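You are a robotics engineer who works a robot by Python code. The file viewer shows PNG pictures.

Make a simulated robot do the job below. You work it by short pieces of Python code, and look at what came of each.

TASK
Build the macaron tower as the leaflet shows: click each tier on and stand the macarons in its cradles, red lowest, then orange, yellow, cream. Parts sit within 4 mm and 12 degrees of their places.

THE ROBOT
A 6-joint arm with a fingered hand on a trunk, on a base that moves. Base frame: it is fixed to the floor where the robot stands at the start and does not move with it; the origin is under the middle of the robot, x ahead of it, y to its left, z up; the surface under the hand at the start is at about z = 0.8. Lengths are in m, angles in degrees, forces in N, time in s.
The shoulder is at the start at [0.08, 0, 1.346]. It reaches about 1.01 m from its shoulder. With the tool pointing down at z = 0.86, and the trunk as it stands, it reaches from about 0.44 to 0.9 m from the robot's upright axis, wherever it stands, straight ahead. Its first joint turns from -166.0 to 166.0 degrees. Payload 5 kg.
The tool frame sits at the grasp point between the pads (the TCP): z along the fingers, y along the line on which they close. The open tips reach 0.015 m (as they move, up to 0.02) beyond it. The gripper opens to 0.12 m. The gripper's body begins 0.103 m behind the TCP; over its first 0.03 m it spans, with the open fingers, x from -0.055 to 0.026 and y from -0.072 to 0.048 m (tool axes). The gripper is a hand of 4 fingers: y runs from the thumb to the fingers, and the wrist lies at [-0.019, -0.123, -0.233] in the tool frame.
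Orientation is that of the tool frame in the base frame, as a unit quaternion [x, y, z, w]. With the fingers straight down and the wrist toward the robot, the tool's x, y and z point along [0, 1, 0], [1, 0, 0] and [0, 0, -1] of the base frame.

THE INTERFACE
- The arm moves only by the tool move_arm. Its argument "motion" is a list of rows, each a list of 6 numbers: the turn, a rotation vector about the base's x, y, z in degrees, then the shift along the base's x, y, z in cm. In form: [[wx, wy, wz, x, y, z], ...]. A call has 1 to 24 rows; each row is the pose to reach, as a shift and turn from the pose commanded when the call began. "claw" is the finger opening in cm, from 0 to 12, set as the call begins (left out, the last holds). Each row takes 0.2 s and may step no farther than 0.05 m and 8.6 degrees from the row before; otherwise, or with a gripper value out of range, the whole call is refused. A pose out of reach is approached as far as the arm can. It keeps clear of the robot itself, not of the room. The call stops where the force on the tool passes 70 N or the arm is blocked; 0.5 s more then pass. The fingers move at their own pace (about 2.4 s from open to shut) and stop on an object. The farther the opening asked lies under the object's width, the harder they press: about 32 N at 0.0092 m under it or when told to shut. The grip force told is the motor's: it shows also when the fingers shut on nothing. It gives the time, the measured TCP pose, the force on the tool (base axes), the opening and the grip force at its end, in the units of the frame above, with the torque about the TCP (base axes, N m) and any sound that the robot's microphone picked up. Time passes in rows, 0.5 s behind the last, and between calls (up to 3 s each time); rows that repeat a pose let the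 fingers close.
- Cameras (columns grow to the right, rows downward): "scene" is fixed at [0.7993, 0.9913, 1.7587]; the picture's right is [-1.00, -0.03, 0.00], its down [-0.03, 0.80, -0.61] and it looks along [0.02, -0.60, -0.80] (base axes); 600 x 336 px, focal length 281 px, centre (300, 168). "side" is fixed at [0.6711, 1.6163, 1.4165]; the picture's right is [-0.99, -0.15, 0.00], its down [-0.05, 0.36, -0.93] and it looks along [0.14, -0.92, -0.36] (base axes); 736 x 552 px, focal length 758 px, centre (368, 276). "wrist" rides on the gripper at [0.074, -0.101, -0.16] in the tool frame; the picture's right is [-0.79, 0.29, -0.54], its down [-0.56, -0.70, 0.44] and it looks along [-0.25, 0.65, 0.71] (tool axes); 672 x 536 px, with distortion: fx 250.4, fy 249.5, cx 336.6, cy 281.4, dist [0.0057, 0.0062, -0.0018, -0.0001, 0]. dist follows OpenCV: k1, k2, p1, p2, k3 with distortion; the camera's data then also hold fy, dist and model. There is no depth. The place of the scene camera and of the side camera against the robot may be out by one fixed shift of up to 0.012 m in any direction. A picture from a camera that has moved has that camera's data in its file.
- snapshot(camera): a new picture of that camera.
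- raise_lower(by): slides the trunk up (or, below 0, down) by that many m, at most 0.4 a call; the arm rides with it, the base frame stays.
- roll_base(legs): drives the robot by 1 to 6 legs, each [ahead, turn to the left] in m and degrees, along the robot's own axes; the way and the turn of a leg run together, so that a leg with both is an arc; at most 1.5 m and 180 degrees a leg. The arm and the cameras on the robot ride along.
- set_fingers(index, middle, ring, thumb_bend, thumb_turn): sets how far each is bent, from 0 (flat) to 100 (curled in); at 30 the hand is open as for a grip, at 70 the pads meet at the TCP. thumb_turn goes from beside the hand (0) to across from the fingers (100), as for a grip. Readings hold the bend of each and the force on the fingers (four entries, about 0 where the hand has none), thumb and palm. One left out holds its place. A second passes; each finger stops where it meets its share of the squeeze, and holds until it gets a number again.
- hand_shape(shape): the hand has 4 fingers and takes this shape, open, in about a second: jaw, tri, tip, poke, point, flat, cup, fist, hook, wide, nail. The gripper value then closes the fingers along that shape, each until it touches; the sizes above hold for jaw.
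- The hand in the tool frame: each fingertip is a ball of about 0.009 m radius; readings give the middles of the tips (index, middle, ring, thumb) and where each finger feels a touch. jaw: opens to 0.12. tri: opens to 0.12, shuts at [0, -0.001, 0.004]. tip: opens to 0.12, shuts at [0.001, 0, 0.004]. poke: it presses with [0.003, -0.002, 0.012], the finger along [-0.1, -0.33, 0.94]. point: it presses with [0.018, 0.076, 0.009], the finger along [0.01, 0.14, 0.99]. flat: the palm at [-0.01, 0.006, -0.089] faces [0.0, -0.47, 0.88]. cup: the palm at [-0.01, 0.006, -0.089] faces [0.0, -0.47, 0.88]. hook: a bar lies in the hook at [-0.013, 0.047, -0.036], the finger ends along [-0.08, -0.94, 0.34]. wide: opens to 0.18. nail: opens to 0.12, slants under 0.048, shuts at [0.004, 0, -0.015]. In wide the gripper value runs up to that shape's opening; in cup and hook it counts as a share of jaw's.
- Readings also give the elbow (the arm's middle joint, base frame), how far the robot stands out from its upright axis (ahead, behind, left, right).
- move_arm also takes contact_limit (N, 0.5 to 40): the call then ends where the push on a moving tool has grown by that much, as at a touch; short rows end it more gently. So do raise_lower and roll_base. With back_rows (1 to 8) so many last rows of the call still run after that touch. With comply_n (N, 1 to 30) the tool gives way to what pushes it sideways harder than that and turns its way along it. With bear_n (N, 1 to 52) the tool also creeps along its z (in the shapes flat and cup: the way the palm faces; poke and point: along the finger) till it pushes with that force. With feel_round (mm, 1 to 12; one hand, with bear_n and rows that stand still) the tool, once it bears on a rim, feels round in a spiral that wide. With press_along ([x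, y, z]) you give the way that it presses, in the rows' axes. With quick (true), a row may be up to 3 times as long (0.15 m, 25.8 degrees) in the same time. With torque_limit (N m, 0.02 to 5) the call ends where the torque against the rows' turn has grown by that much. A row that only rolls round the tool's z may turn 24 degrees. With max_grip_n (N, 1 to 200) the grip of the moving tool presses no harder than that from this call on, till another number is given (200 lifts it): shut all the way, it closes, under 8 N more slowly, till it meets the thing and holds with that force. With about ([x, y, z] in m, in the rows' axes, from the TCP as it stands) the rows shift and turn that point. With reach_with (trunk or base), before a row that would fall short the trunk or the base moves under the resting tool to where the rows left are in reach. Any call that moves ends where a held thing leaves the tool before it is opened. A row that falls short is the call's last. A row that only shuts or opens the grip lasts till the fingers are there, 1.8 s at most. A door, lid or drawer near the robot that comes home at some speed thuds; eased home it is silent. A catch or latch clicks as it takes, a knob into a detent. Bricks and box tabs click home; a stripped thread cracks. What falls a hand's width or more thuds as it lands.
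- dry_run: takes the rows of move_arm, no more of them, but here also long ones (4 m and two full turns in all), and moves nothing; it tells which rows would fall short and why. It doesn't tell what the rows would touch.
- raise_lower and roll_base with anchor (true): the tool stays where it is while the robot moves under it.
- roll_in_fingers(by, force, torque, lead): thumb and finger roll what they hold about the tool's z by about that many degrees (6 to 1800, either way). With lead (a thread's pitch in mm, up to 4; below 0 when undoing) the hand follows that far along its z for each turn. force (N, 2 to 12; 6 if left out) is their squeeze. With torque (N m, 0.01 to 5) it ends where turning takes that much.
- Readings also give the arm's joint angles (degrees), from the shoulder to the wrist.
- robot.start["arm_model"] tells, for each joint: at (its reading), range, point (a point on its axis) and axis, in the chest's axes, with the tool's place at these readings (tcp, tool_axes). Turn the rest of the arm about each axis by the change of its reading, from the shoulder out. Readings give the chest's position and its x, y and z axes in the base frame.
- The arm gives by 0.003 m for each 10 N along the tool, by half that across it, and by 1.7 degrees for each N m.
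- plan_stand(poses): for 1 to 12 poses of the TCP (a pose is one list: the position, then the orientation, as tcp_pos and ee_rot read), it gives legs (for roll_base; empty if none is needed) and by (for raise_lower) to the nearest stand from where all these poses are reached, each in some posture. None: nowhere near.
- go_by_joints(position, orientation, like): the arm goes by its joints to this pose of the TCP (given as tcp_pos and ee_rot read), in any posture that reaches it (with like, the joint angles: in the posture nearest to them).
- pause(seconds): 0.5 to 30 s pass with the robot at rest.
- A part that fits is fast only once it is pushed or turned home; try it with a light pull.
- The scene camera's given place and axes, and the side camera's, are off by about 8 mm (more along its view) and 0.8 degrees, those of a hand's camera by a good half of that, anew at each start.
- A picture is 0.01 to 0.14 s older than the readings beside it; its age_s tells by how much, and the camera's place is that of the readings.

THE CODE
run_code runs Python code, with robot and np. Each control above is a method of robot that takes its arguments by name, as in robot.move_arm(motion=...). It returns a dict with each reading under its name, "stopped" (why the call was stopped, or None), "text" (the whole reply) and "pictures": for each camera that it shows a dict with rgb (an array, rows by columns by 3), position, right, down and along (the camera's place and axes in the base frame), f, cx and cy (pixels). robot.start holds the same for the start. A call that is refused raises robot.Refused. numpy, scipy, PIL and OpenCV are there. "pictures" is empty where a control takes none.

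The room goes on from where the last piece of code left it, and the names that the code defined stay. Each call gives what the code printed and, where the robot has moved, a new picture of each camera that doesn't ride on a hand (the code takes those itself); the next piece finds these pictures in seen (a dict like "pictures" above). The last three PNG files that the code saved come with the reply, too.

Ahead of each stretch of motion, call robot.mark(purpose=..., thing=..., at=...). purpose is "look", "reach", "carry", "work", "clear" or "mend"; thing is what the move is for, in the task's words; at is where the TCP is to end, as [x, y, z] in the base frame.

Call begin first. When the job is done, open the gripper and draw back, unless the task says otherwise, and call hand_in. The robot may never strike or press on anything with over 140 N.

Request:
begin()

```text
The code runs in /workdir/runs/start0.
time_s: 0.0
tcp_pos: [0.6707, -0.2472, 1.113]
ee_rot: [0.707, 0.707, 0.0, 0.0]
force: [-0.1, -0.9, 0.4]
torque: [-0.01, 0.01, -0.03]
gripper_width: 0.1195
gripper_force: 0.0
shape: jaw
bend: [30.0, 30.0, 30.0, 30.0, 97.0]
finger forces: [0.0, 0.0, 0.0, 0.0, 0.0, 0.0]
fingertips: [[0.0075, 0.0673, 0.004], [-0.0138, 0.0687, 0.005], [-0.0368, 0.0692, -0.0002], [-0.0002, -0.0686, 0.0022]]
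joint angles: [29.8, 45.1, 0.0, 100.8, 18.7, -111.6, -17.5]
elbow: [0.3516, -0.1552, 1.0822]
trunk travel left (down, up): [-0.625, 0.215]
robot x, y, heading: [0.001, 0.0005, 0.1]
stands out: [0.762, 0.296, 0.338, 0.338]
chest position: [0.0008, -0.0004, 1.3451]
chest axes: [[1.0, 0.0, -0.0001], [0.0, 1.0, 0.0001], [0.0001, -0.0001, 1.0]]
at 0 s; pictures: scene, side
```

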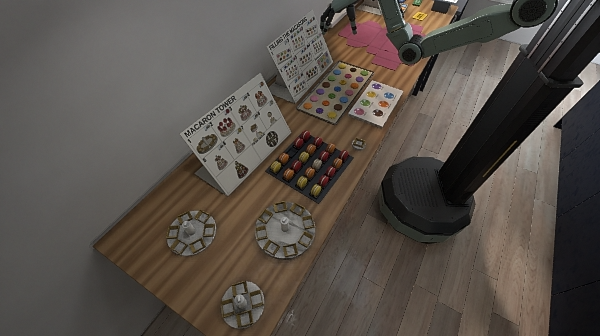

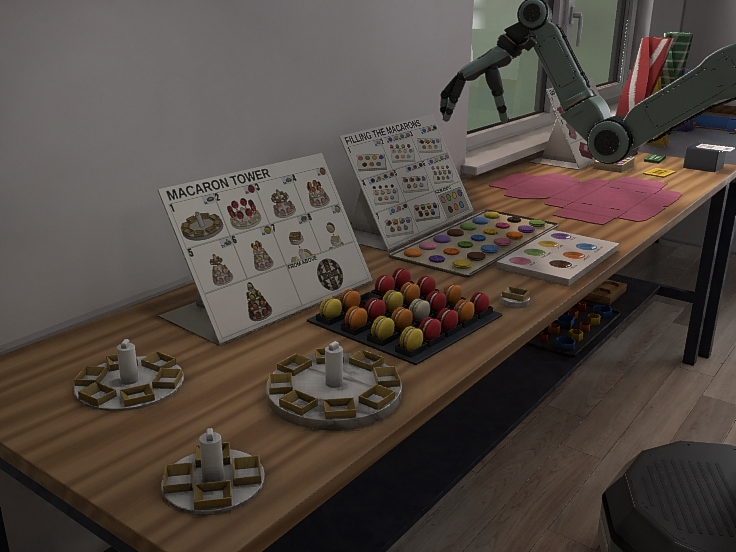

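```python
import numpy as np, cv2
from PIL import Image
print(robot.start.keys())
for k,v in robot.start.items():
    if k not in ('pictures','text'): print(k, v)
for c,p in robot.start['pictures'].items():
    print(c,{k:(v if k!='rgb' else v.shape) for k,v in p.items()})
s=robot.start['pictures']['side']['rgb']
def crop(im,x0,y0,x1,y1,k,name):
    c=cv2.resize(np.ascontiguousarray(im[y0:y1,x0:x1]),None,fx=k,fy=k,interpolation=cv2.INTER_CUBIC)
    Image.fromarray(c).save(name)
crop(s,150,140,390,350,5,'a.png')
crop(s,60,250,550,530,3,'b.png')
w=robot.snapshot(camera='wrist')
print(w.keys())
print({k:(v if k!='rgb' else v.shape) for k,v in w['pictures']['wrist'].items()})
Image.fromarray(w['pictures']['wrist']['rgb']).save('c.png')
```

```text
dict_keys(['stopped', 'text', 'time_s', 'tcp_pos', 'ee_rot', 'force', 'torque', 'gripper_width', 'gripper_force', 'shape', 'bend', 'finger forces', 'fingertips', 'joint angles', 'elbow', 'trunk travel left (down, up)', 'robot x, y, heading', 'stands out', 'chest position', 'chest axes', 'pictures', 'arm_model'])
stopped None
time_s 0.0
tcp_pos [0.6707, -0.2472, 1.113]
ee_rot [0.707, 0.707, 0.0, 0.0]
force [-0.1, -0.9, 0.4]
torque [-0.01, 0.01, -0.03]
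gripper_width 0.1195
gripper_force 0.0
shape jaw
bend [30.0, 30.0, 30.0, 30.0, 97.0]
finger forces [0.0, 0.0, 0.0, 0.0, 0.0, 0.0]
fingertips [[0.0075, 0.0673, 0.004], [-0.0138, 0.0687, 0.005], [-0.0368, 0.0692, -0.0002], [-0.0002, -0.0686, 0.0022]]
joint angles [29.8, 45.1, 0.0, 100.8, 18.7, -111.6, -17.5]
elbow [0.3516, -0.1552, 1.0822]
trunk travel left (down, up) [-0.625, 0.215]
robot x, y, heading [0.001, 0.0005, 0.1]
stands out [0.762, 0.296, 0.338, 0.338]
chest position [0.0008, -0.0004, 1.3451]
chest axes [[1.0, 0.0, -0.0001], [0.0, 1.0, 0.0001], [0.0001, -0.0001, 1.0]]
arm_model {'at': [29.8, 45.1, 0.0, 100.79, 18.75, -111.62, -17.45], 'range': [[-164.0, 164.0], [-66.0, 124.0], [0.0, 0.0], [2.0, 147.0], [-164.0, 164.0], [-115.0, 115.0], [-172.0, 172.0]], 'point': [[0.0799, 0.0001, 0.1051], [0.0799, 0.0001, 0.0001], [0.1549, -0.0429, -0.0861], [0.3538, -0.1568, -0.2598], [0.4346, -0.203, -0.1915], [0.547, -0.2674, -0.0001], [0.5892, -0.2674, -0.056]], 'axis': [[0.0001, -0.0001, -1.0], [-0.497, -0.8678, 0.0], [0.0, 0.0, 0.0], [-0.497, -0.8678, 0.0], [0.4866, -0.2786, 0.828], [-0.2396, -0.954, -0.1802], [0.6018, -0.0003, -0.7987]], 'slides': [False, False, False, False, False, False, False], 'tcp': [0.6699, -0.248, -0.2331], 'tool_axes': [[0.0001, 1.0, -0.0003], [1.0, -0.0001, -0.0001], [-0.0001, -0.0003, -1.0]]}
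scene {'position': array([0.7993, 0.9913, 1.7587]), 'right': array([-0.9995, -0.0318,  0.    ]), 'down': array([-0.0254,  0.7956, -0.6053]), 'along': array([ 0.0193, -0.605 , -0.796 ]), 'f': 281.2, 'cx': 300.0, 'cy': 168.0, 'age_s': 0.018, 'rgb': (336, 600, 3)}
wrist {'position': array([ 0.5687, -0.1737,  1.2725]), 'right': array([ 0.2885, -0.7893,  0.542 ]), 'down': array([-0.7006, -0.5599, -0.4424]), 'along': array([ 0.6526, -0.2521, -0.7145]), 'f': 250.4, 'cx': 336.6, 'cy': 281.4, 'fy': 249.5, 'dist': array([ 0.0057,  0.0062, -0.0018, -0.0001,  0.    ]), 'model': 'radial', 'age_s': 0.04, 'rgb': (536, 672, 3)}
side {'position': array([0.6711, 1.6163, 1.4165]), 'right': array([-0.9892, -0.1467,  0.    ]), 'down': array([-0.0528,  0.3564, -0.9328]), 'along': array([ 0.1368, -0.9228, -0.3603]), 'f': 758.3, 'cx': 368.0, 'cy': 276.0, 'age_s': 0.025, 'rgb': (552, 736, 3)}
dict_keys(['stopped', 'text', 'taken', 'pictures'])
{'position': array([ 0.5687, -0.1737,  1.2725]), 'right': array([ 0.2885, -0.7893,  0.542 ]), 'down': array([-0.7006, -0.5599, -0.4424]), 'along': array([ 0.6526, -0.2521, -0.7145]), 'f': 250.4, 'cx': 336.6, 'cy': 281.4, 'fy': 249.5, 'dist': array([ 0.0057,  0.0062, -0.0018, -0.0001,  0.    ]), 'model': 'radial', 'age_s': 0.04, 'rgb': (536, 672, 3)}
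at 0 s; pictures: a.png, b.png, c.png
```

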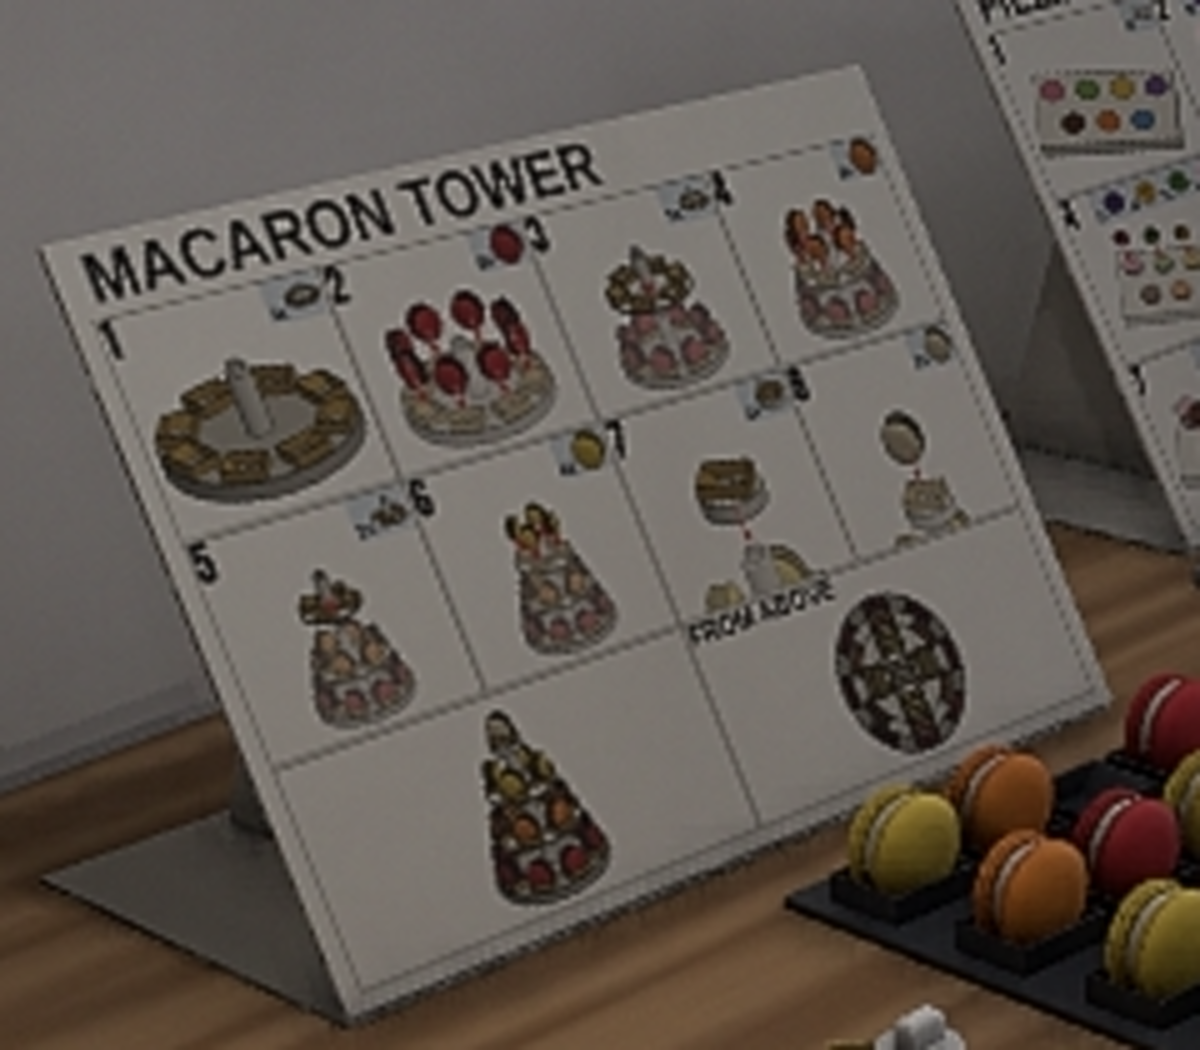

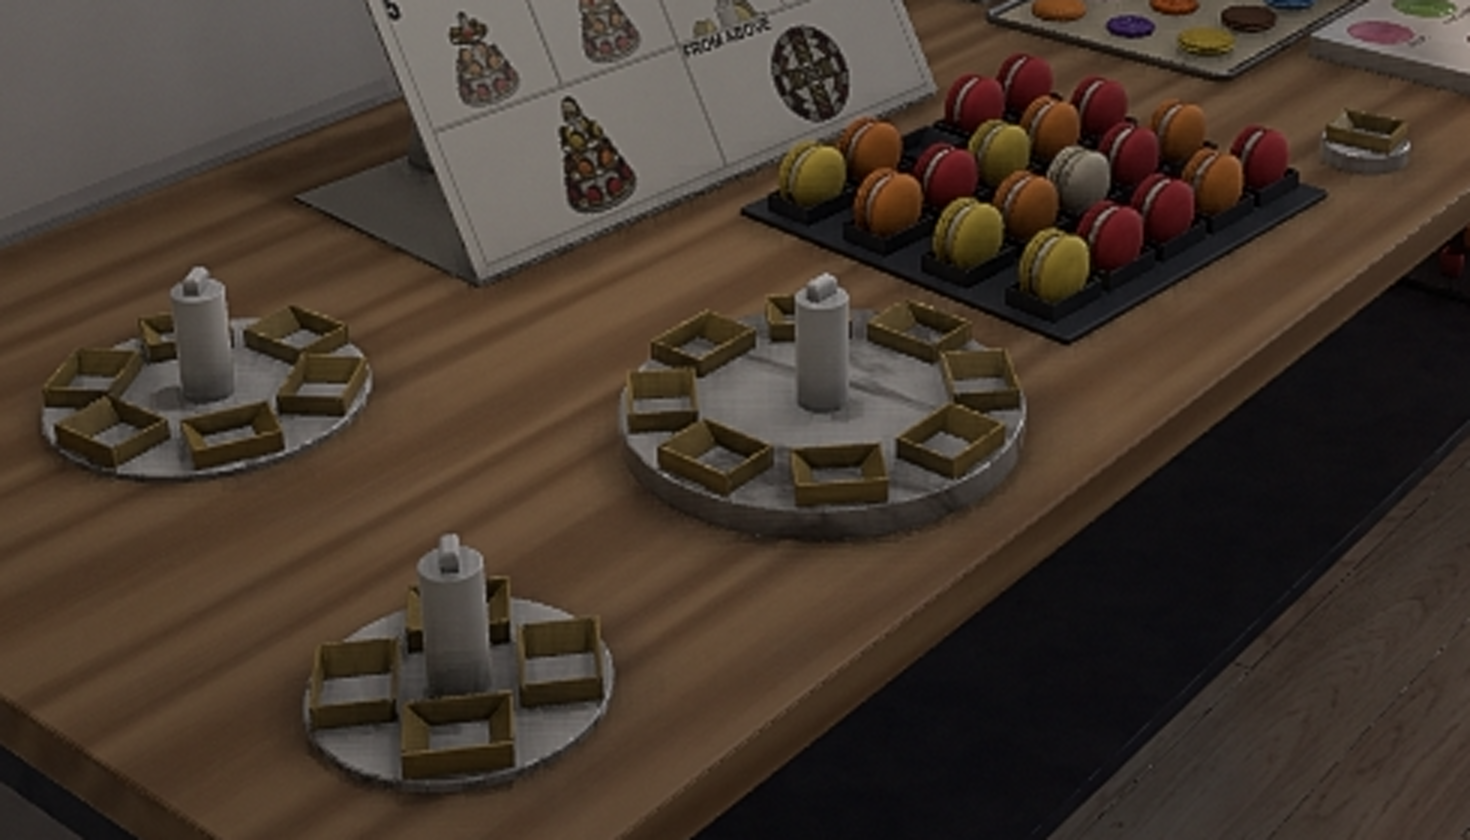

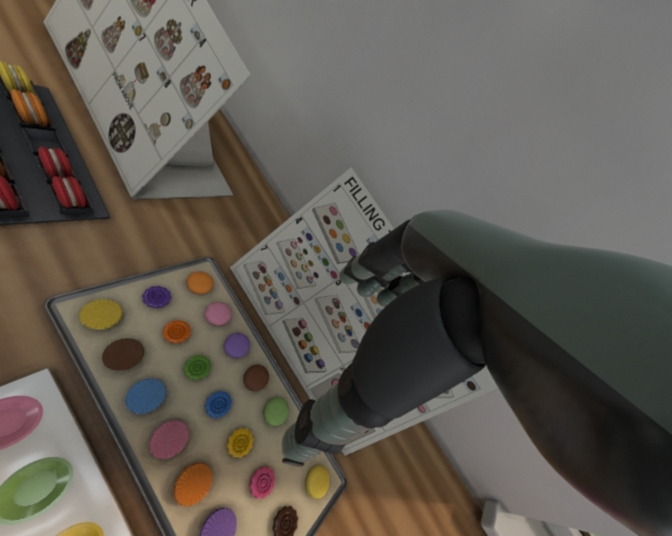

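```python
def avg(cam,n=8):
    ps=[robot.snapshot(camera=cam)['pictures'][cam] for i in range(n)]
    p=dict(ps[-1]); p['rgb']=np.mean([q['rgb'].astype(float) for q in ps],0).round().astype(np.uint8)
    p['sd']=np.std([q['rgb'].astype(float) for q in ps],0).mean()
    return p
S0=avg('side'); C0=avg('scene'); W0=avg('wrist',4)
print(S0['sd'],C0['sd'],W0['sd'])
def ray(p,u,v):
    if 'dist' in p:
        K=np.array([[p['f'],0,p['cx']],[0,p['fy'],p['cy']],[0,0,1]])
        x,y=cv2.undistortPoints(np.array([[[u,v]]],float),K,np.array(p['dist'])).ravel()
    else:
        x=(u-p['cx'])/p['f']; y=(v-p['cy'])/p['f']
    d=p['along']+x*p['right']+y*p['down']
    return d/np.linalg.norm(d)
def onz(p,u,v,z):
    d=ray(p,u,v); return p['position']+d*(z-p['position'][2])/d[2]
def proj(p,X):
    X=np.asarray(X,float); d=X-p['position']
    z=d@p['along']; x=d@p['right']/z; y=d@p['down']/z
    if 'dist' in p:
        k1,k2,p1,p2,k3=p['dist']; r2=x*x+y*y; s=1+k1*r2+k2*r2**2+k3*r2**3
        x,y=x*s+2*p1*x*y+p2*(r2+2*x*x), y*s+p1*(r2+2*y*y)+2*p2*x*y
    return np.stack([p['cx']+p['f']*x,p['cy']+p.get('fy',p['f'])*y],-1)
def tri(obs):
    A=np.zeros((3,3));b=np.zeros(3)
    for p,u,v in obs:
        d=ray(p,u,v);M=np.eye(3)-np.outer(d,d);A+=M;b+=M@p['position']
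    X=np.linalg.solve(A,b)
    return X,[np.round(proj(p,X)-[u,v],1) for p,u,v in obs]
def gcrop(im,x0,y0,x1,y1,k,name,step=10,gain=1.5):
    c=cv2.resize(np.ascontiguousarray(im[y0:y1,x0:x1]),None,fx=k,fy=k,interpolation=cv2.INTER_CUBIC)
    c=np.clip(c.astype(float)*gain,0,255).astype(np.uint8)
    for x in range((x0//step+1)*step,x1,step):
        X=int((x-x0+.5)*k); cv2.line(c,(X,0),(X,8),(0,255,255),1); cv2.putText(c,str(x),(X-12,20),0,0.4,(0,255,255),1)
    for y in range((y0//step+1)*step,y1,step):
        Y=int((y-y0+.5)*k); cv2.line(c,(0,Y),(8,Y),(0,255,255),1); cv2.putText(c,str(y),(10,Y+4),0,0.4,(0,255,255),1)
    if name: Image.fromarray(c).save(name)
    return c
gcrop(C0['rgb'],150,110,390,336,5,'a.png')
gcrop(S0['rgb'],255,255,545,440,5,'b.png')
gcrop(S0['rgb'],60,325,280,525,5,'c.png')
```

```text
0.6898930311422254 0.690224036472907 1.1695361924847296
at 0 s; pictures: a.png, b.png, c.png
```

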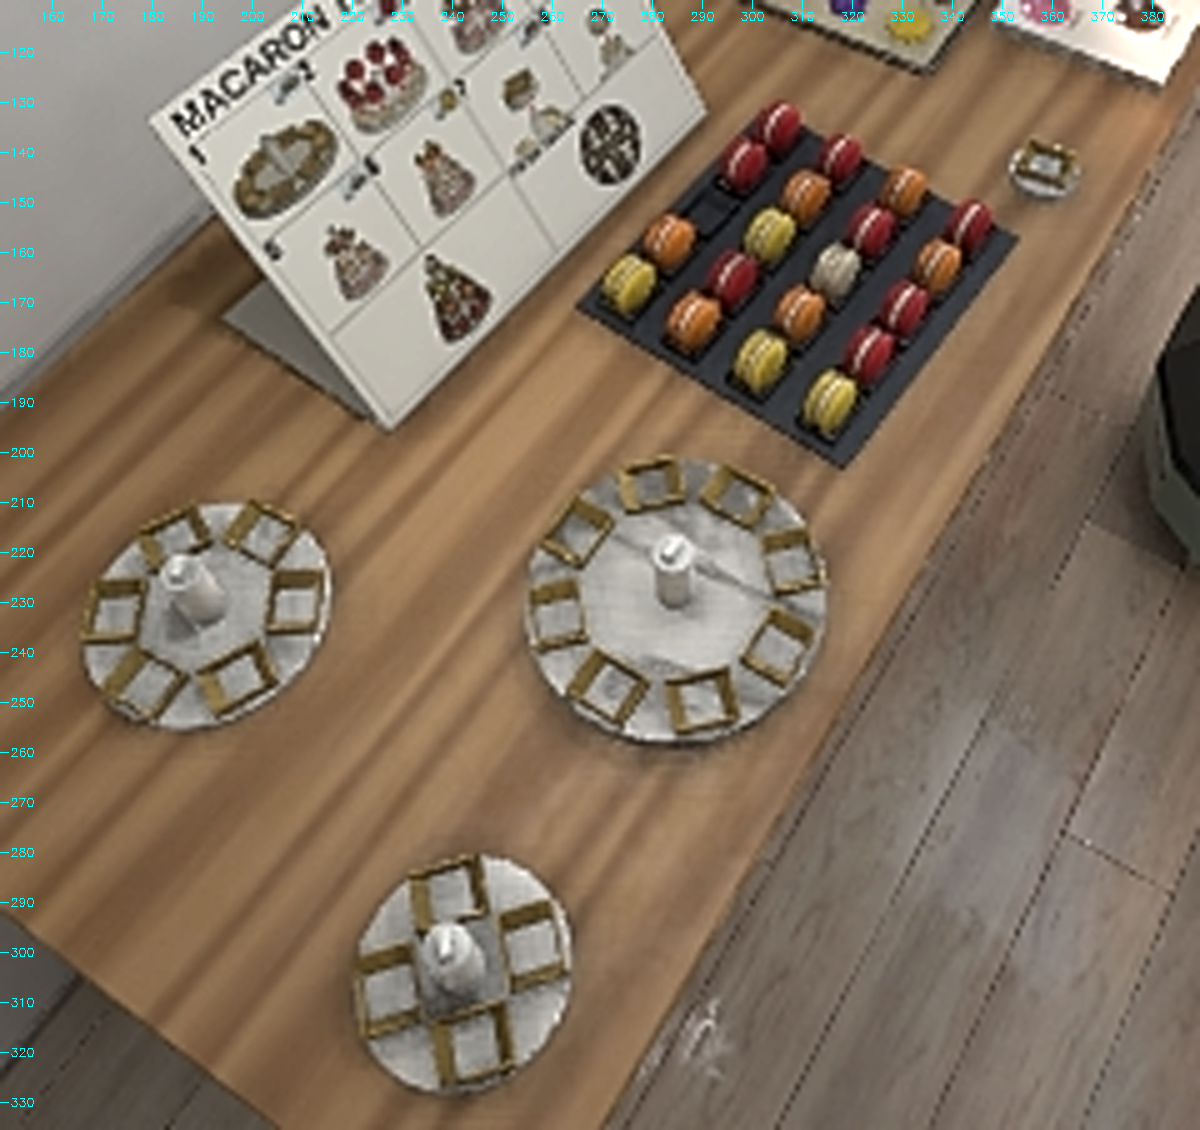

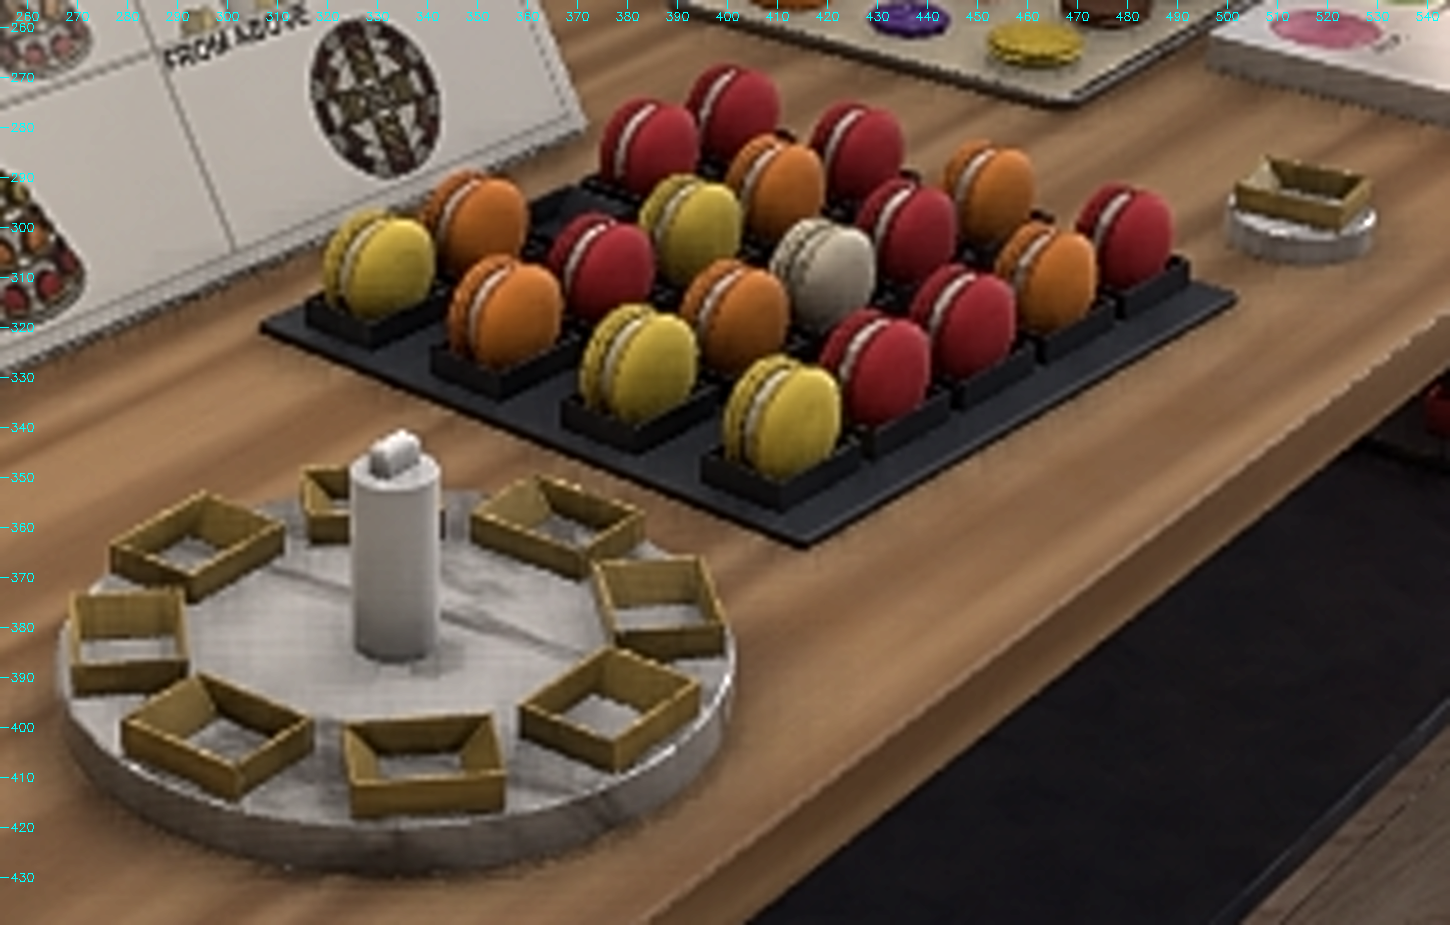

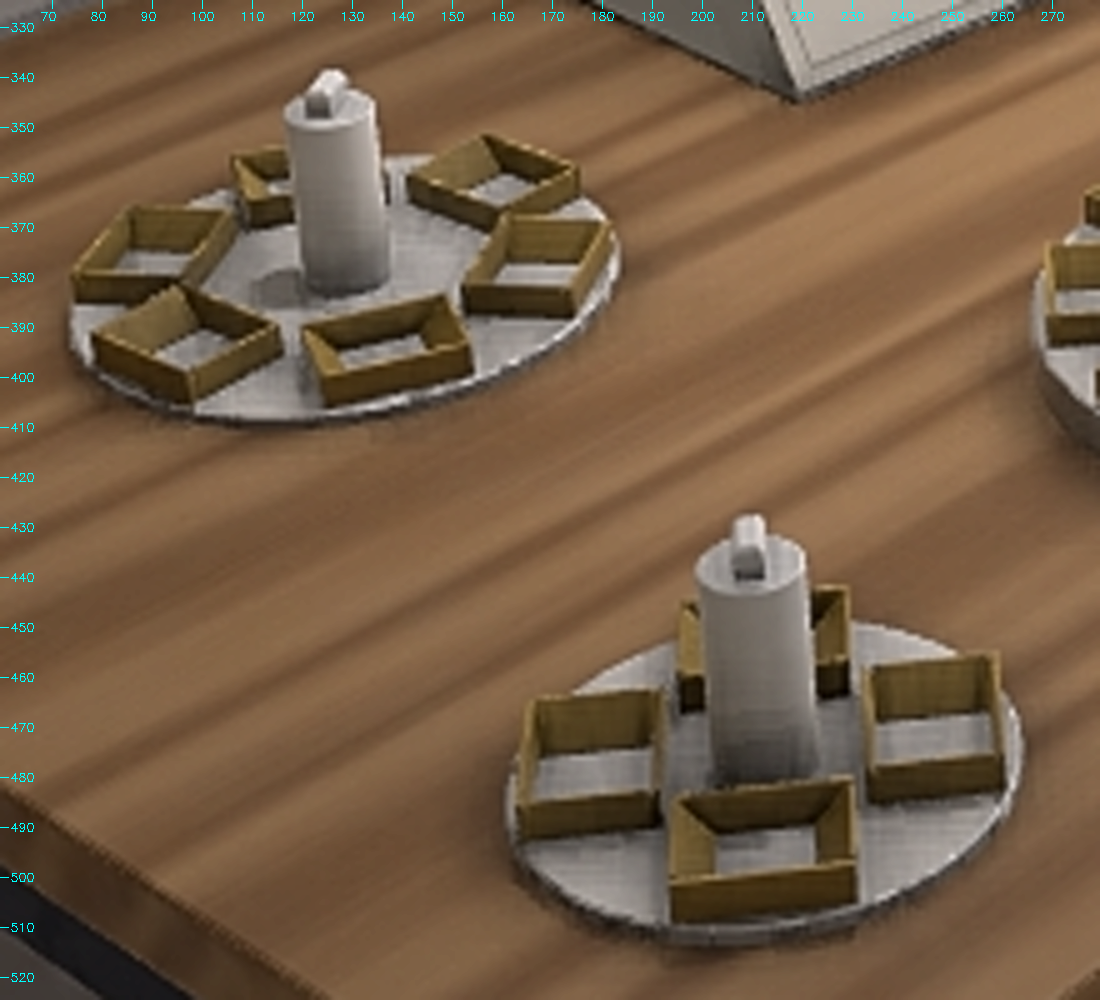

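```python
def A(x,y): return (150+x/5-.5,110+y/5-.5)
def B(x,y): return (255+x/5-.5,255+y/5-.5)
def Cc(x,y): return (60+x/5-.5,325+y/5-.5)
pts={'trayL':(A(577,306),B(260,326)),'trayN':(A(843,467),B(805,543)),'trayR':(A(1020,237),B(1238,295)),
'basepost':(A(674,553),B(395,470)),'t2post':(A(182,575),Cc(330,107)),'t3post':(A(447,944),Cc(751,565)),
'leafN':(A(390,431),Cc(797,100)),'leafF':(A(707,114),B(586,128)),'top':(A(1045,163),B(1302,185)),
'y1':(A(830,402),B(783,418)),'y2':(A(630,283),B(379,267)),'r':(A(970,223),B(1125,235)),'r2':(A(779,125),B(733,113))}
for k,(a,b) in pts.items():
    X,e=tri([(C0,*a),(S0,*b)]);print(k,X.round(4),e)
def ortho(p,z,x0,x1,y0,y1,res=0.001,gain=1.4):
    # picture: up = +x, left = +y
    xs=np.arange(x1,x0,-res); ys=np.arange(y1,y0,-res)
    G=np.stack(list(np.meshgrid(xs,ys,indexing='ij'))+[np.full((len(xs),len(ys)),z)],-1)
    uv=proj(p,G).astype(np.float32)
    im=cv2.remap(p['rgb'],uv[...,0],uv[...,1],cv2.INTER_CUBIC)
    return np.clip(im*gain,0,255).astype(np.uint8)
o=ortho(C0,0.8,0.0,1.5,-0.5,1.2,0.0015)
for x in np.arange(0,1.5,.1):
    Y=int((1.5-x)/.0015); cv2.line(o,(0,Y),(15,Y),(0,255,255)); cv2.putText(o,'%.1f'%x,(16,Y+4),0,0.4,(0,255,255))
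for y in np.arange(-.5,1.2,.1):
    X=int((1.2-y)/.0015); cv2.line(o,(X,0),(X,15),(0,255,255)); cv2.putText(o,'%.1f'%y,(X-10,28),0,0.4,(0,255,255))
Image.fromarray(o).save('a.png')
```

```text
trayL [0.9815 0.2819 0.797 ] [array([-2.3,  0.4]), array([ 5.1, -0.2])]
trayN [0.7543 0.4321 0.7971] [array([-2.1,  0.4]), array([ 4.7, -0.6])]
trayR [0.599  0.197  0.8002] [array([-2.4,  0.5]), array([ 5.2, -1.2])]
basepost [0.8762 0.5491 0.8739] [array([-2.5,  0.4]), array([ 5.4, -0.3])]
t2post [1.2177 0.5712 0.8627] [array([-2.6,  0.4]), array([5.4, 0.7])]
t3post [0.9945 0.8016 0.8591] [array([-2.6,  0.6]), array([5.9, 0.2])]
leafN [1.1184 0.4088 0.7938] [array([-2.5,  0.4]), array([5.4, 0.2])]
leafF [0.8833 0.0535 0.7989] [array([-2.3,  0.4]), array([ 5. , -0.6])]
top [0.5735 0.1273 0.8213] [array([-2.2,  0.5]), array([ 4.7, -1.2])]
y1 [0.7661 0.3899 0.8246] [array([-2.2,  0.4]), array([ 4.9, -0.7])]
y2 [0.9347 0.2756 0.8229] [array([-2.3,  0.4]), array([ 5. , -0.3])]
r [0.6459 0.2037 0.8259] [array([-2.3,  0.5]), array([ 4.9, -1. ])]
r2 [0.8142 0.0906 0.8246] [array([-2.3,  0.4]), array([ 4.9, -0.7])]
at 0 s; pictures: a.png
```

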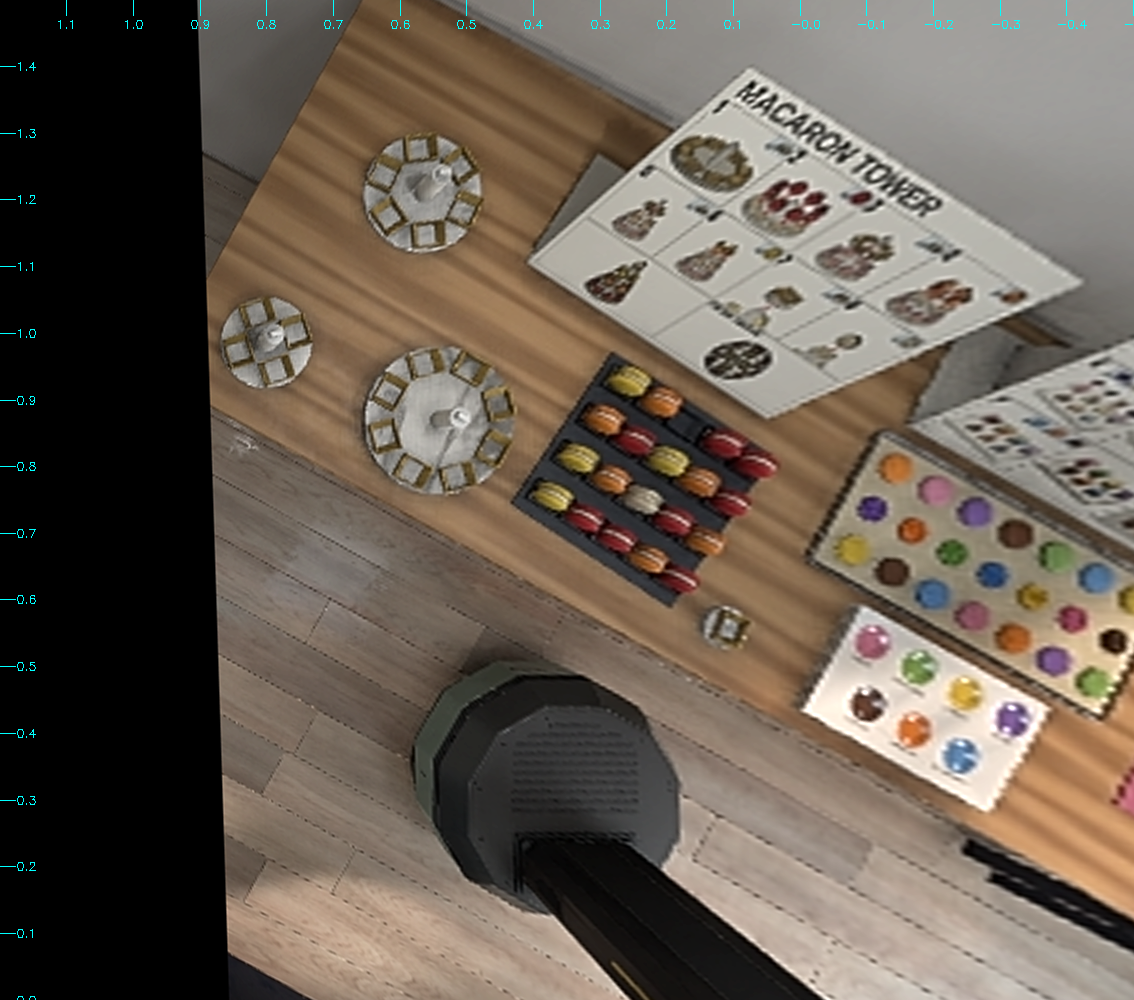

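```python
from scipy.spatial.transform import Rotation as Rot
from scipy.optimize import least_squares
AM=robot.start['arm_model']
q0=np.array(AM['at']); AX=np.array(AM['axis']); PT=np.array(AM['point']); RNG=np.array(AM['range'])
T0=np.eye(4); T0[:3,:3]=Rot.from_matrix(np.array(AM['tool_axes']).T).as_matrix(); T0[:3,3]=AM['tcp']
def fk(q,full=False):
    T=np.eye(4); pts=[]
    for i in range(7):
        pts.append(T[:3,:3]@PT[i]+T[:3,3])
        if i==2: continue
        R=Rot.from_rotvec(AX[i]/np.linalg.norm(AX[i])*np.radians(q[i]-q0[i])).as_matrix()
        M=np.eye(4);M[:3,:3]=R;M[:3,3]=PT[i]-R@PT[i]; T=T@M
    return (T@T0,np.array(pts)) if full else T@T0
def Rz(a): return Rot.from_euler('z',a,degrees=True).as_matrix()
RD=np.array([[0,1,0],[1,0,0],[0,0,-1.]])
def Rdown(yaw): return Rz(yaw)@RD
def ik(p,R,stand,qi=None):
    x,y,h,zc=stand
    pl=Rz(-h)@(np.array(p)-[x,y,zc]); Rl=Rz(-h)@R
    idx=[0,1,3,4,5,6]
    if qi is None:
        qi=np.array([-np.degrees(np.arctan2(pl[1],pl[0]-.08)),60,0,60,0,-60,0.])
    def f(z):
        q=np.zeros(7);q[idx]=z;T=fk(q)
        return np.r_[(T[:3,3]-pl)*5,Rot.from_matrix(T[:3,:3]@Rl.T).as_rotvec()]
    r=least_squares(f,np.clip(qi[idx],RNG[idx,0]+.1,RNG[idx,1]-.1),bounds=(RNG[idx,0],RNG[idx,1]),x_scale=50,max_nfev=60)
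    q=np.zeros(7);q[idx]=r.x
    return q,np.linalg.norm(r.fun)
print(np.linalg.norm(PT[3]-PT[1]),np.linalg.norm(PT[5]-PT[3]))
for zc in (1.345,1.45,1.55):
  for r in (0.5,0.6,0.7,0.8,0.9):
    for z in (0.83,1.05):
        s=''
        for yaw in (0,45,90,120):
            q,e=ik([r,0,z],Rdown(yaw),(0,0,0,zc)); el=fk(q,1)[1][3]
            s+=' | %s q4=%3.0f q5=%4.0f q6=%4.0f ez=%.2f'%('ok' if e<2e-3 else 'XX',q[3],q[4],q[5],el[2]+zc)
        print(zc,r,z,s)
for uv in [(555,215),(551,330),(562,125)]: 
    X=onz(C0,*uv,0); print(X, X[0]*.875-X[1]*.485, X[0]*.485+X[1]*.875)
gcrop(S0['rgb'],420,0,660,180,5,'a.png')
gcrop(C0['rgb'],300,0,600,336,3,'b.png',step=20,gain=2)
```

```text
0.408884861544176 0.3420565596505935
1.345 0.5 0.83  | ok q4=126 q5=   2 q6= -81 ez=0.94 | ok q4=117 q5=  32 q6= -97 ez=0.94 | XX q4=103 q5=  41 q6=-115 ez=0.95 | XX q4= 99 q5=  37 q6=-115 ez=0.95
1.345 0.5 1.05  | XX q4=147 q5=   4 q6=-115 ez=0.95 | XX q4=137 q5=  44 q6=-115 ez=0.96 | XX q4=125 q5=  64 q6=-115 ez=0.97 | XX q4=122 q5=  69 q6=-115 ez=0.97
1.345 0.6 0.83  | ok q4=111 q5=   2 q6= -80 ez=0.94 | ok q4=101 q5=  31 q6= -92 ez=0.96 | ok q4= 81 q5=  39 q6=-111 ez=1.00 | XX q4= 61 q5=  34 q6=-115 ez=1.04
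1.345 0.6 1.05  | XX q4=128 q5=   2 q6=-115 ez=0.99 | XX q4=118 q5=  37 q6=-115 ez=1.01 | XX q4=104 q5=  57 q6=-115 ez=1.02 | XX q4= 99 q5=  61 q6=-115 ez=1.02
1.345 0.7 0.83  | ok q4= 93 q5=   1 q6= -75 ez=0.97 | ok q4= 80 q5=  30 q6= -85 ez=1.00 | ok q4= 50 q5=  37 q6=-100 ez=1.08 | XX q4= 12 q5=  29 q6= -97 ez=1.19
1.345 0.7 1.05  | ok q4=109 q5=   1 q6=-106 ez=1.03 | ok q4= 96 q5=  32 q6=-110 ez=1.06 | XX q4= 72 q5=  47 q6=-115 ez=1.11 | XX q4=  2 q5=  30 q6=-113 ez=1.34
1.345 0.8 0.83  | ok q4= 69 q5=   1 q6= -65 ez=1.03 | ok q4= 49 q5=  31 q6= -72 ez=1.08 | XX q4= 12 q5=  37 q6= -77 ez=1.20 | XX q4= 12 q5=  29 q6= -86 ez=1.21
1.345 0.8 1.05  | ok q4= 86 q5=   1 q6= -94 ez=1.09 | ok q4= 70 q5=  29 q6= -98 ez=1.13 | XX q4= 12 q5=  37 q6= -97 ez=1.31 | XX q4= 12 q5=  31 q6=-106 ez=1.32
1.345 0.9 0.83  | XX q4= 12 q5=   2 q6= -37 ez=1.19 | XX q4= 12 q5=  35 q6= -48 ez=1.19 | XX q4= 12 q5=  37 q6= -64 ez=1.20 | XX q4= 12 q5=  29 q6= -74 ez=1.21
1.345 0.9 1.05  | ok q4= 54 q5=   1 q6= -78 ez=1.18 | XX q4= 12 q5=  31 q6= -69 ez=1.31 | XX q4= 12 q5=  36 q6= -83 ez=1.31 | XX q4= 12 q5=  30 q6= -93 ez=1.32
1.45 0.5 0.83  | ok q4=111 q5=   3 q6= -63 ez=1.04 | ok q4=103 q5=  32 q6= -82 ez=1.04 | ok q4= 87 q5=  37 q6=-105 ez=1.06 | XX q4= 76 q5=  31 q6=-115 ez=1.07
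1.45 0.5 1.05  | ok q4=139 q5=   2 q6=-104 ez=1.04 | ok q4=129 q5=  35 q6=-114 ez=1.06 | XX q4=118 q5=  50 q6=-115 ez=1.06 | XX q4=116 q5=  48 q6=-115 ez=1.06
1.45 0.6 0.83  | ok q4= 97 q5=   2 q6= -63 ez=1.05 | ok q4= 86 q5=  31 q6= -77 ez=1.06 | ok q4= 64 q5=  36 q6= -98 ez=1.10 | ok q4= 46 q5=  29 q6=-106 ez=1.15
1.45 0.6 1.05  | ok q4=122 q5=   2 q6= -99 ez=1.06 | ok q4=111 q5=  32 q6=-107 ez=1.08 | XX q4= 95 q5=  46 q6=-115 ez=1.11 | XX q4= 88 q5=  46 q6=-115 ez=1.11
1.45 0.7 0.83  | ok q4= 78 q5=   2 q6= -58 ez=1.07 | ok q4= 63 q5=  32 q6= -70 ez=1.10 | XX q4= 12 q5=  37 q6= -76 ez=1.24 | XX q4= 12 q5=  28 q6= -85 ez=1.25
1.45 0.7 1.05  | ok q4=104 q5=   1 q6= -92 ez=1.10 | ok q4= 91 q5=  30 q6= -99 ez=1.13 | ok q4= 65 q5=  40 q6=-113 ez=1.20 | XX q4= 28 q5=  32 q6=-115 ez=1.31
1.45 0.8 0.83  | ok q4= 49 q5=   2 q6= -47 ez=1.14 | XX q4= 12 q5=  40 q6= -48 ez=1.24 | XX q4= 12 q5=  38 q6= -65 ez=1.25 | XX q4= 12 q5=  29 q6= -74 ez=1.26
1.45 0.8 1.05  | ok q4= 81 q5=   1 q6= -82 ez=1.15 | ok q4= 64 q5=  29 q6= -87 ez=1.20 | XX q4= 12 q5=  36 q6= -88 ez=1.36 | XX q4= 12 q5=  29 q6= -97 ez=1.37
1.45 0.9 0.83  | XX q4= 12 q5=  -0 q6= -23 ez=1.24 | XX q4= 12 q5=  40 q6= -36 ez=1.25 | XX q4= 12 q5=  38 q6= -54 ez=1.26 | XX q4= 12 q5=  29 q6= -63 ez=1.27
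1.45 0.9 1.05  | ok q4= 47 q5=   1 q6= -65 ez=1.25 | XX q4= 12 q5=  32 q6= -60 ez=1.36 | XX q4= 12 q5=  36 q6= -75 ez=1.37 | XX q4= 12 q5=  29 q6= -85 ez=1.37
1.55 0.5 0.83  | ok q4= 93 q5=   3 q6= -46 ez=1.14 | ok q4= 85 q5=  35 q6= -67 ez=1.14 | ok q4= 67 q5=  35 q6= -91 ez=1.16 | ok q4= 53 q5=  27 q6=-100 ez=1.19
1.55 0.5 1.05  | ok q4=128 q5=   2 q6= -84 ez=1.14 | ok q4=119 q5=  32 q6= -99 ez=1.14 | XX q4=105 q5=  42 q6=-115 ez=1.16 | XX q4=102 q5=  38 q6=-115 ez=1.16
1.55 0.6 0.83  | ok q4= 78 q5=   2 q6= -45 ez=1.15 | ok q4= 66 q5=  35 q6= -63 ez=1.16 | ok q4= 34 q5=  37 q6= -79 ez=1.23 | XX q4= 12 q5=  28 q6= -80 ez=1.29
1.55 0.6 1.05  | ok q4=113 q5=   2 q6= -82 ez=1.15 | ok q4=103 q5=  31 q6= -94 ez=1.16 | ok q4= 82 q5=  40 q6=-113 ez=1.21 | XX q4= 64 q5=  35 q6=-115 ez=1.24
1.55 0.7 0.83  | ok q4= 56 q5=   2 q6= -39 ez=1.18 | ok q4= 32 q5=  40 q6= -51 ez=1.23 | XX q4= 12 q5=  39 q6= -62 ez=1.30 | XX q4= 12 q5=  29 q6= -71 ez=1.31
1.55 0.7 1.05  | ok q4= 95 q5=   1 q6= -77 ez=1.18 | ok q4= 82 q5=  30 q6= -87 ez=1.21 | ok q4= 53 q5=  37 q6=-102 ez=1.28 | XX q4= 12 q5=  29 q6= -99 ez=1.41
1.55 0.8 0.83  | XX q4= 12 q5=   2 q6= -18 ez=1.29 | XX q4= 12 q5=  46 q6= -34 ez=1.30 | XX q4= 12 q5=  40 q6= -53 ez=1.31 | XX q4= 12 q5=  29 q6= -62 ez=1.32
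1.55 0.8 1.05  | ok q4= 71 q5=   1 q6= -68 ez=1.23 | ok q4= 51 q5=  30 q6= -74 ez=1.29 | XX q4= 12 q5=  36 q6= -79 ez=1.41 | XX q4= 12 q5=  29 q6= -88 ez=1.42
1.55 0.9 0.83  | XX q4= 12 q5=  -5 q6= -13 ez=1.30 | XX q4= 12 q5=  45 q6= -26 ez=1.31 | XX q4= 12 q5=  41 q6= -44 ez=1.32 | XX q4= 12 q5=  31 q6= -53 ez=1.33
1.55 0.9 1.05  | ok q4= 24 q5=   1 q6= -45 ez=1.37 | XX q4= 12 q5=  35 q6= -50 ez=1.41 | XX q4= 12 q5=  37 q6= -66 ez=1.42 | XX q4= 12 q5=  29 q6= -75 ez=1.43
[-9.47931419e-01  9.47721650e-03  2.22044605e-16] -0.834036441756582 -0.45145417385199954
[-0.56420851  0.72237817  0.        ] -0.8440358595209043 0.3584397728697166
[-1.47100758 -0.89952969  0.        ] -0.8508597313627961 -1.5005271504164917
at 0 s; pictures: a.png, b.png
```

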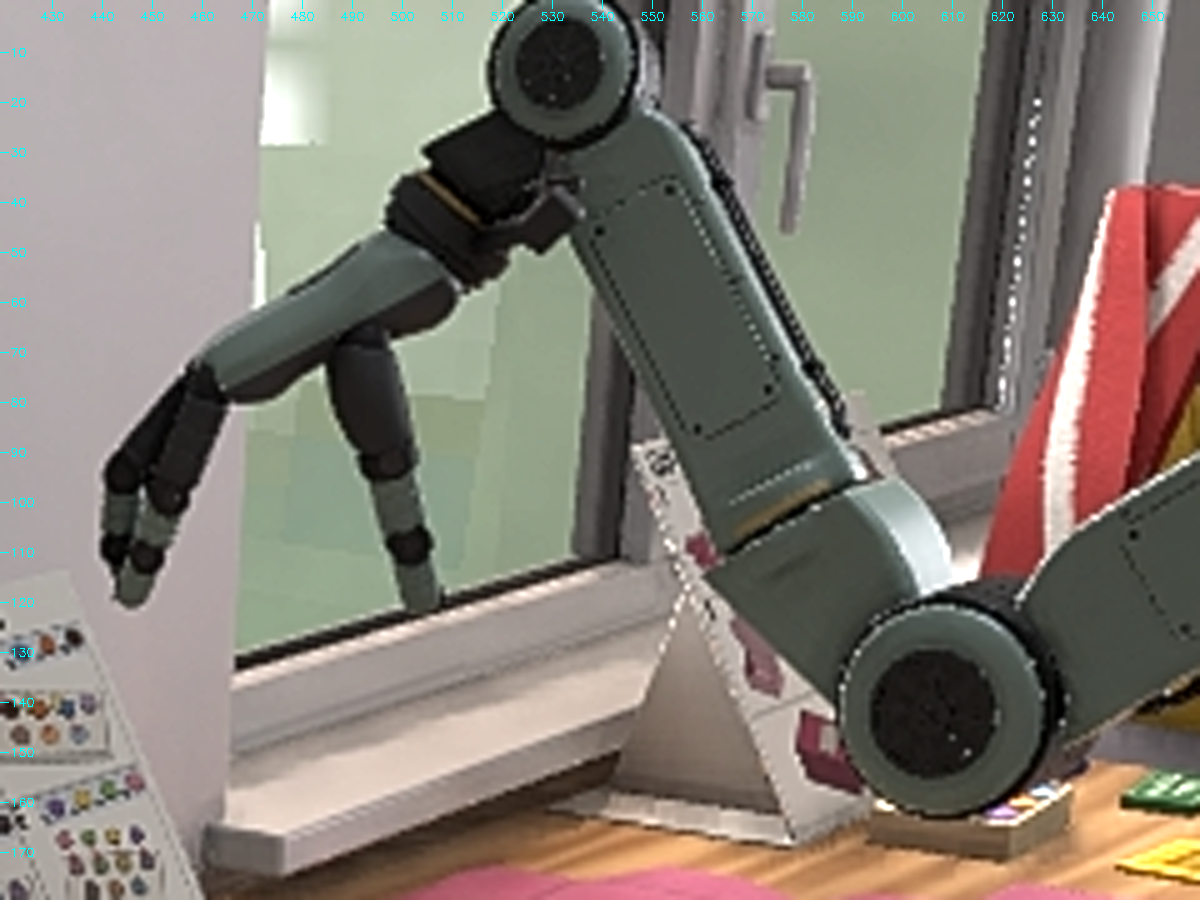

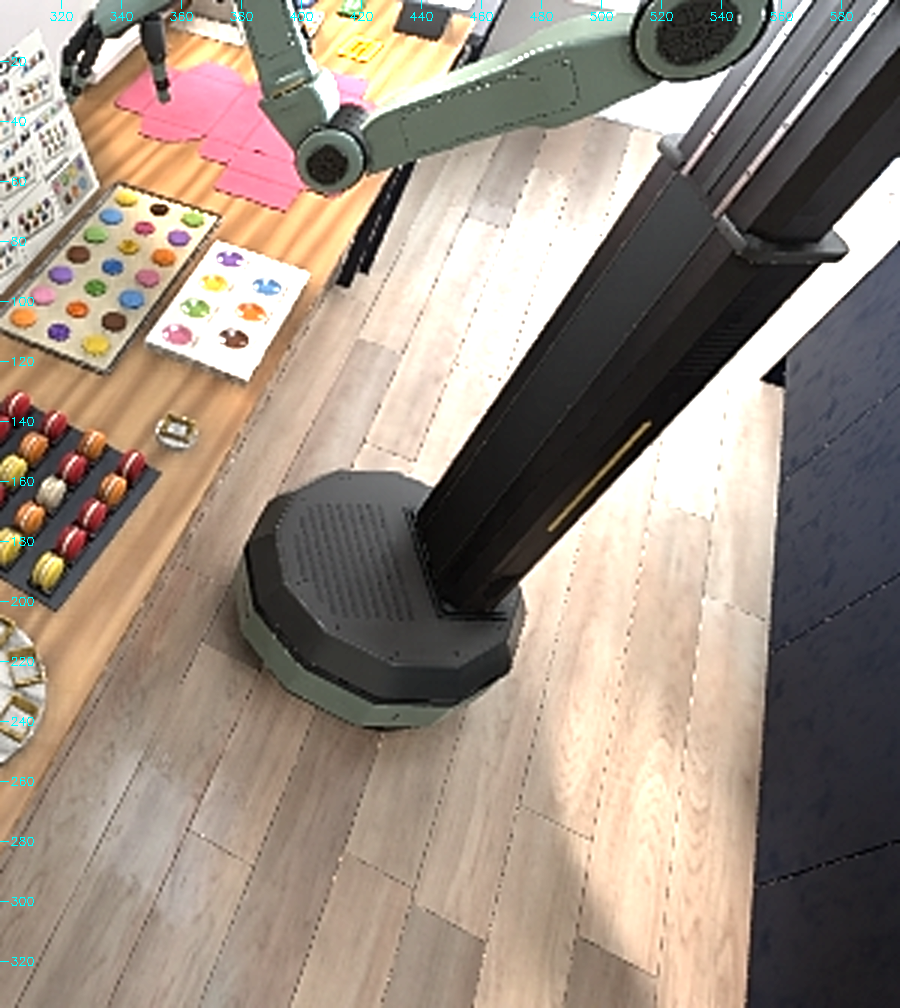

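```python
st=robot.start
def Rq(q): return Rot.from_quat(q).as_matrix()
def tips(r): return np.array(r['tcp_pos'])+np.array(r['fingertips'])@Rq(r['ee_rot']).T
tp=tips(st)
def overlay(p,P,box,k,name,gain=1.5,rad=None,col=(255,0,0)):
    x0,y0,x1,y1=box
    c=gcrop(p['rgb'],x0,y0,x1,y1,k,None,gain=gain)
    for X in P:
        u,v=proj(p,X); r=2 if rad is None else int(rad*p['f']/((X-p['position'])@p['along'])*k)
        cv2.circle(c,(int((u-x0+.5)*k),int((v-y0+.5)*k)),r,col,1)
    if name: Image.fromarray(c).save(name)
    return c
overlay(S0,tp,(425,60,535,140),10,'a.png',rad=.009)
overlay(C0,tp,(305,0,375,50),14,'b.png',rad=.009)
overlay(W0,tp,(230,220,470,500),4,'c.png',rad=.009)
for a in [A(597,1130),A(1200,130)]: 
    X=onz(C0,*a,0.8); print(X, X[0]*.875-X[1]*.485, X[0]*.485+X[1]*.875)
print(tri([(C0,*A(150,120)),(S0,158,189)]))
```

```text
[0.89438828 0.8855497  0.8       ] 0.35309813932385475 1.2086343081184614
[0.40860069 0.05764647 0.8       ] 0.3295670667436231 0.2486120008642362
(array([1.24407482, 0.32664993, 1.06137118]), [array([-2.8,  0.1]), array([5. , 0.9])])
at 0 s; pictures: a.png, b.png, c.png
```

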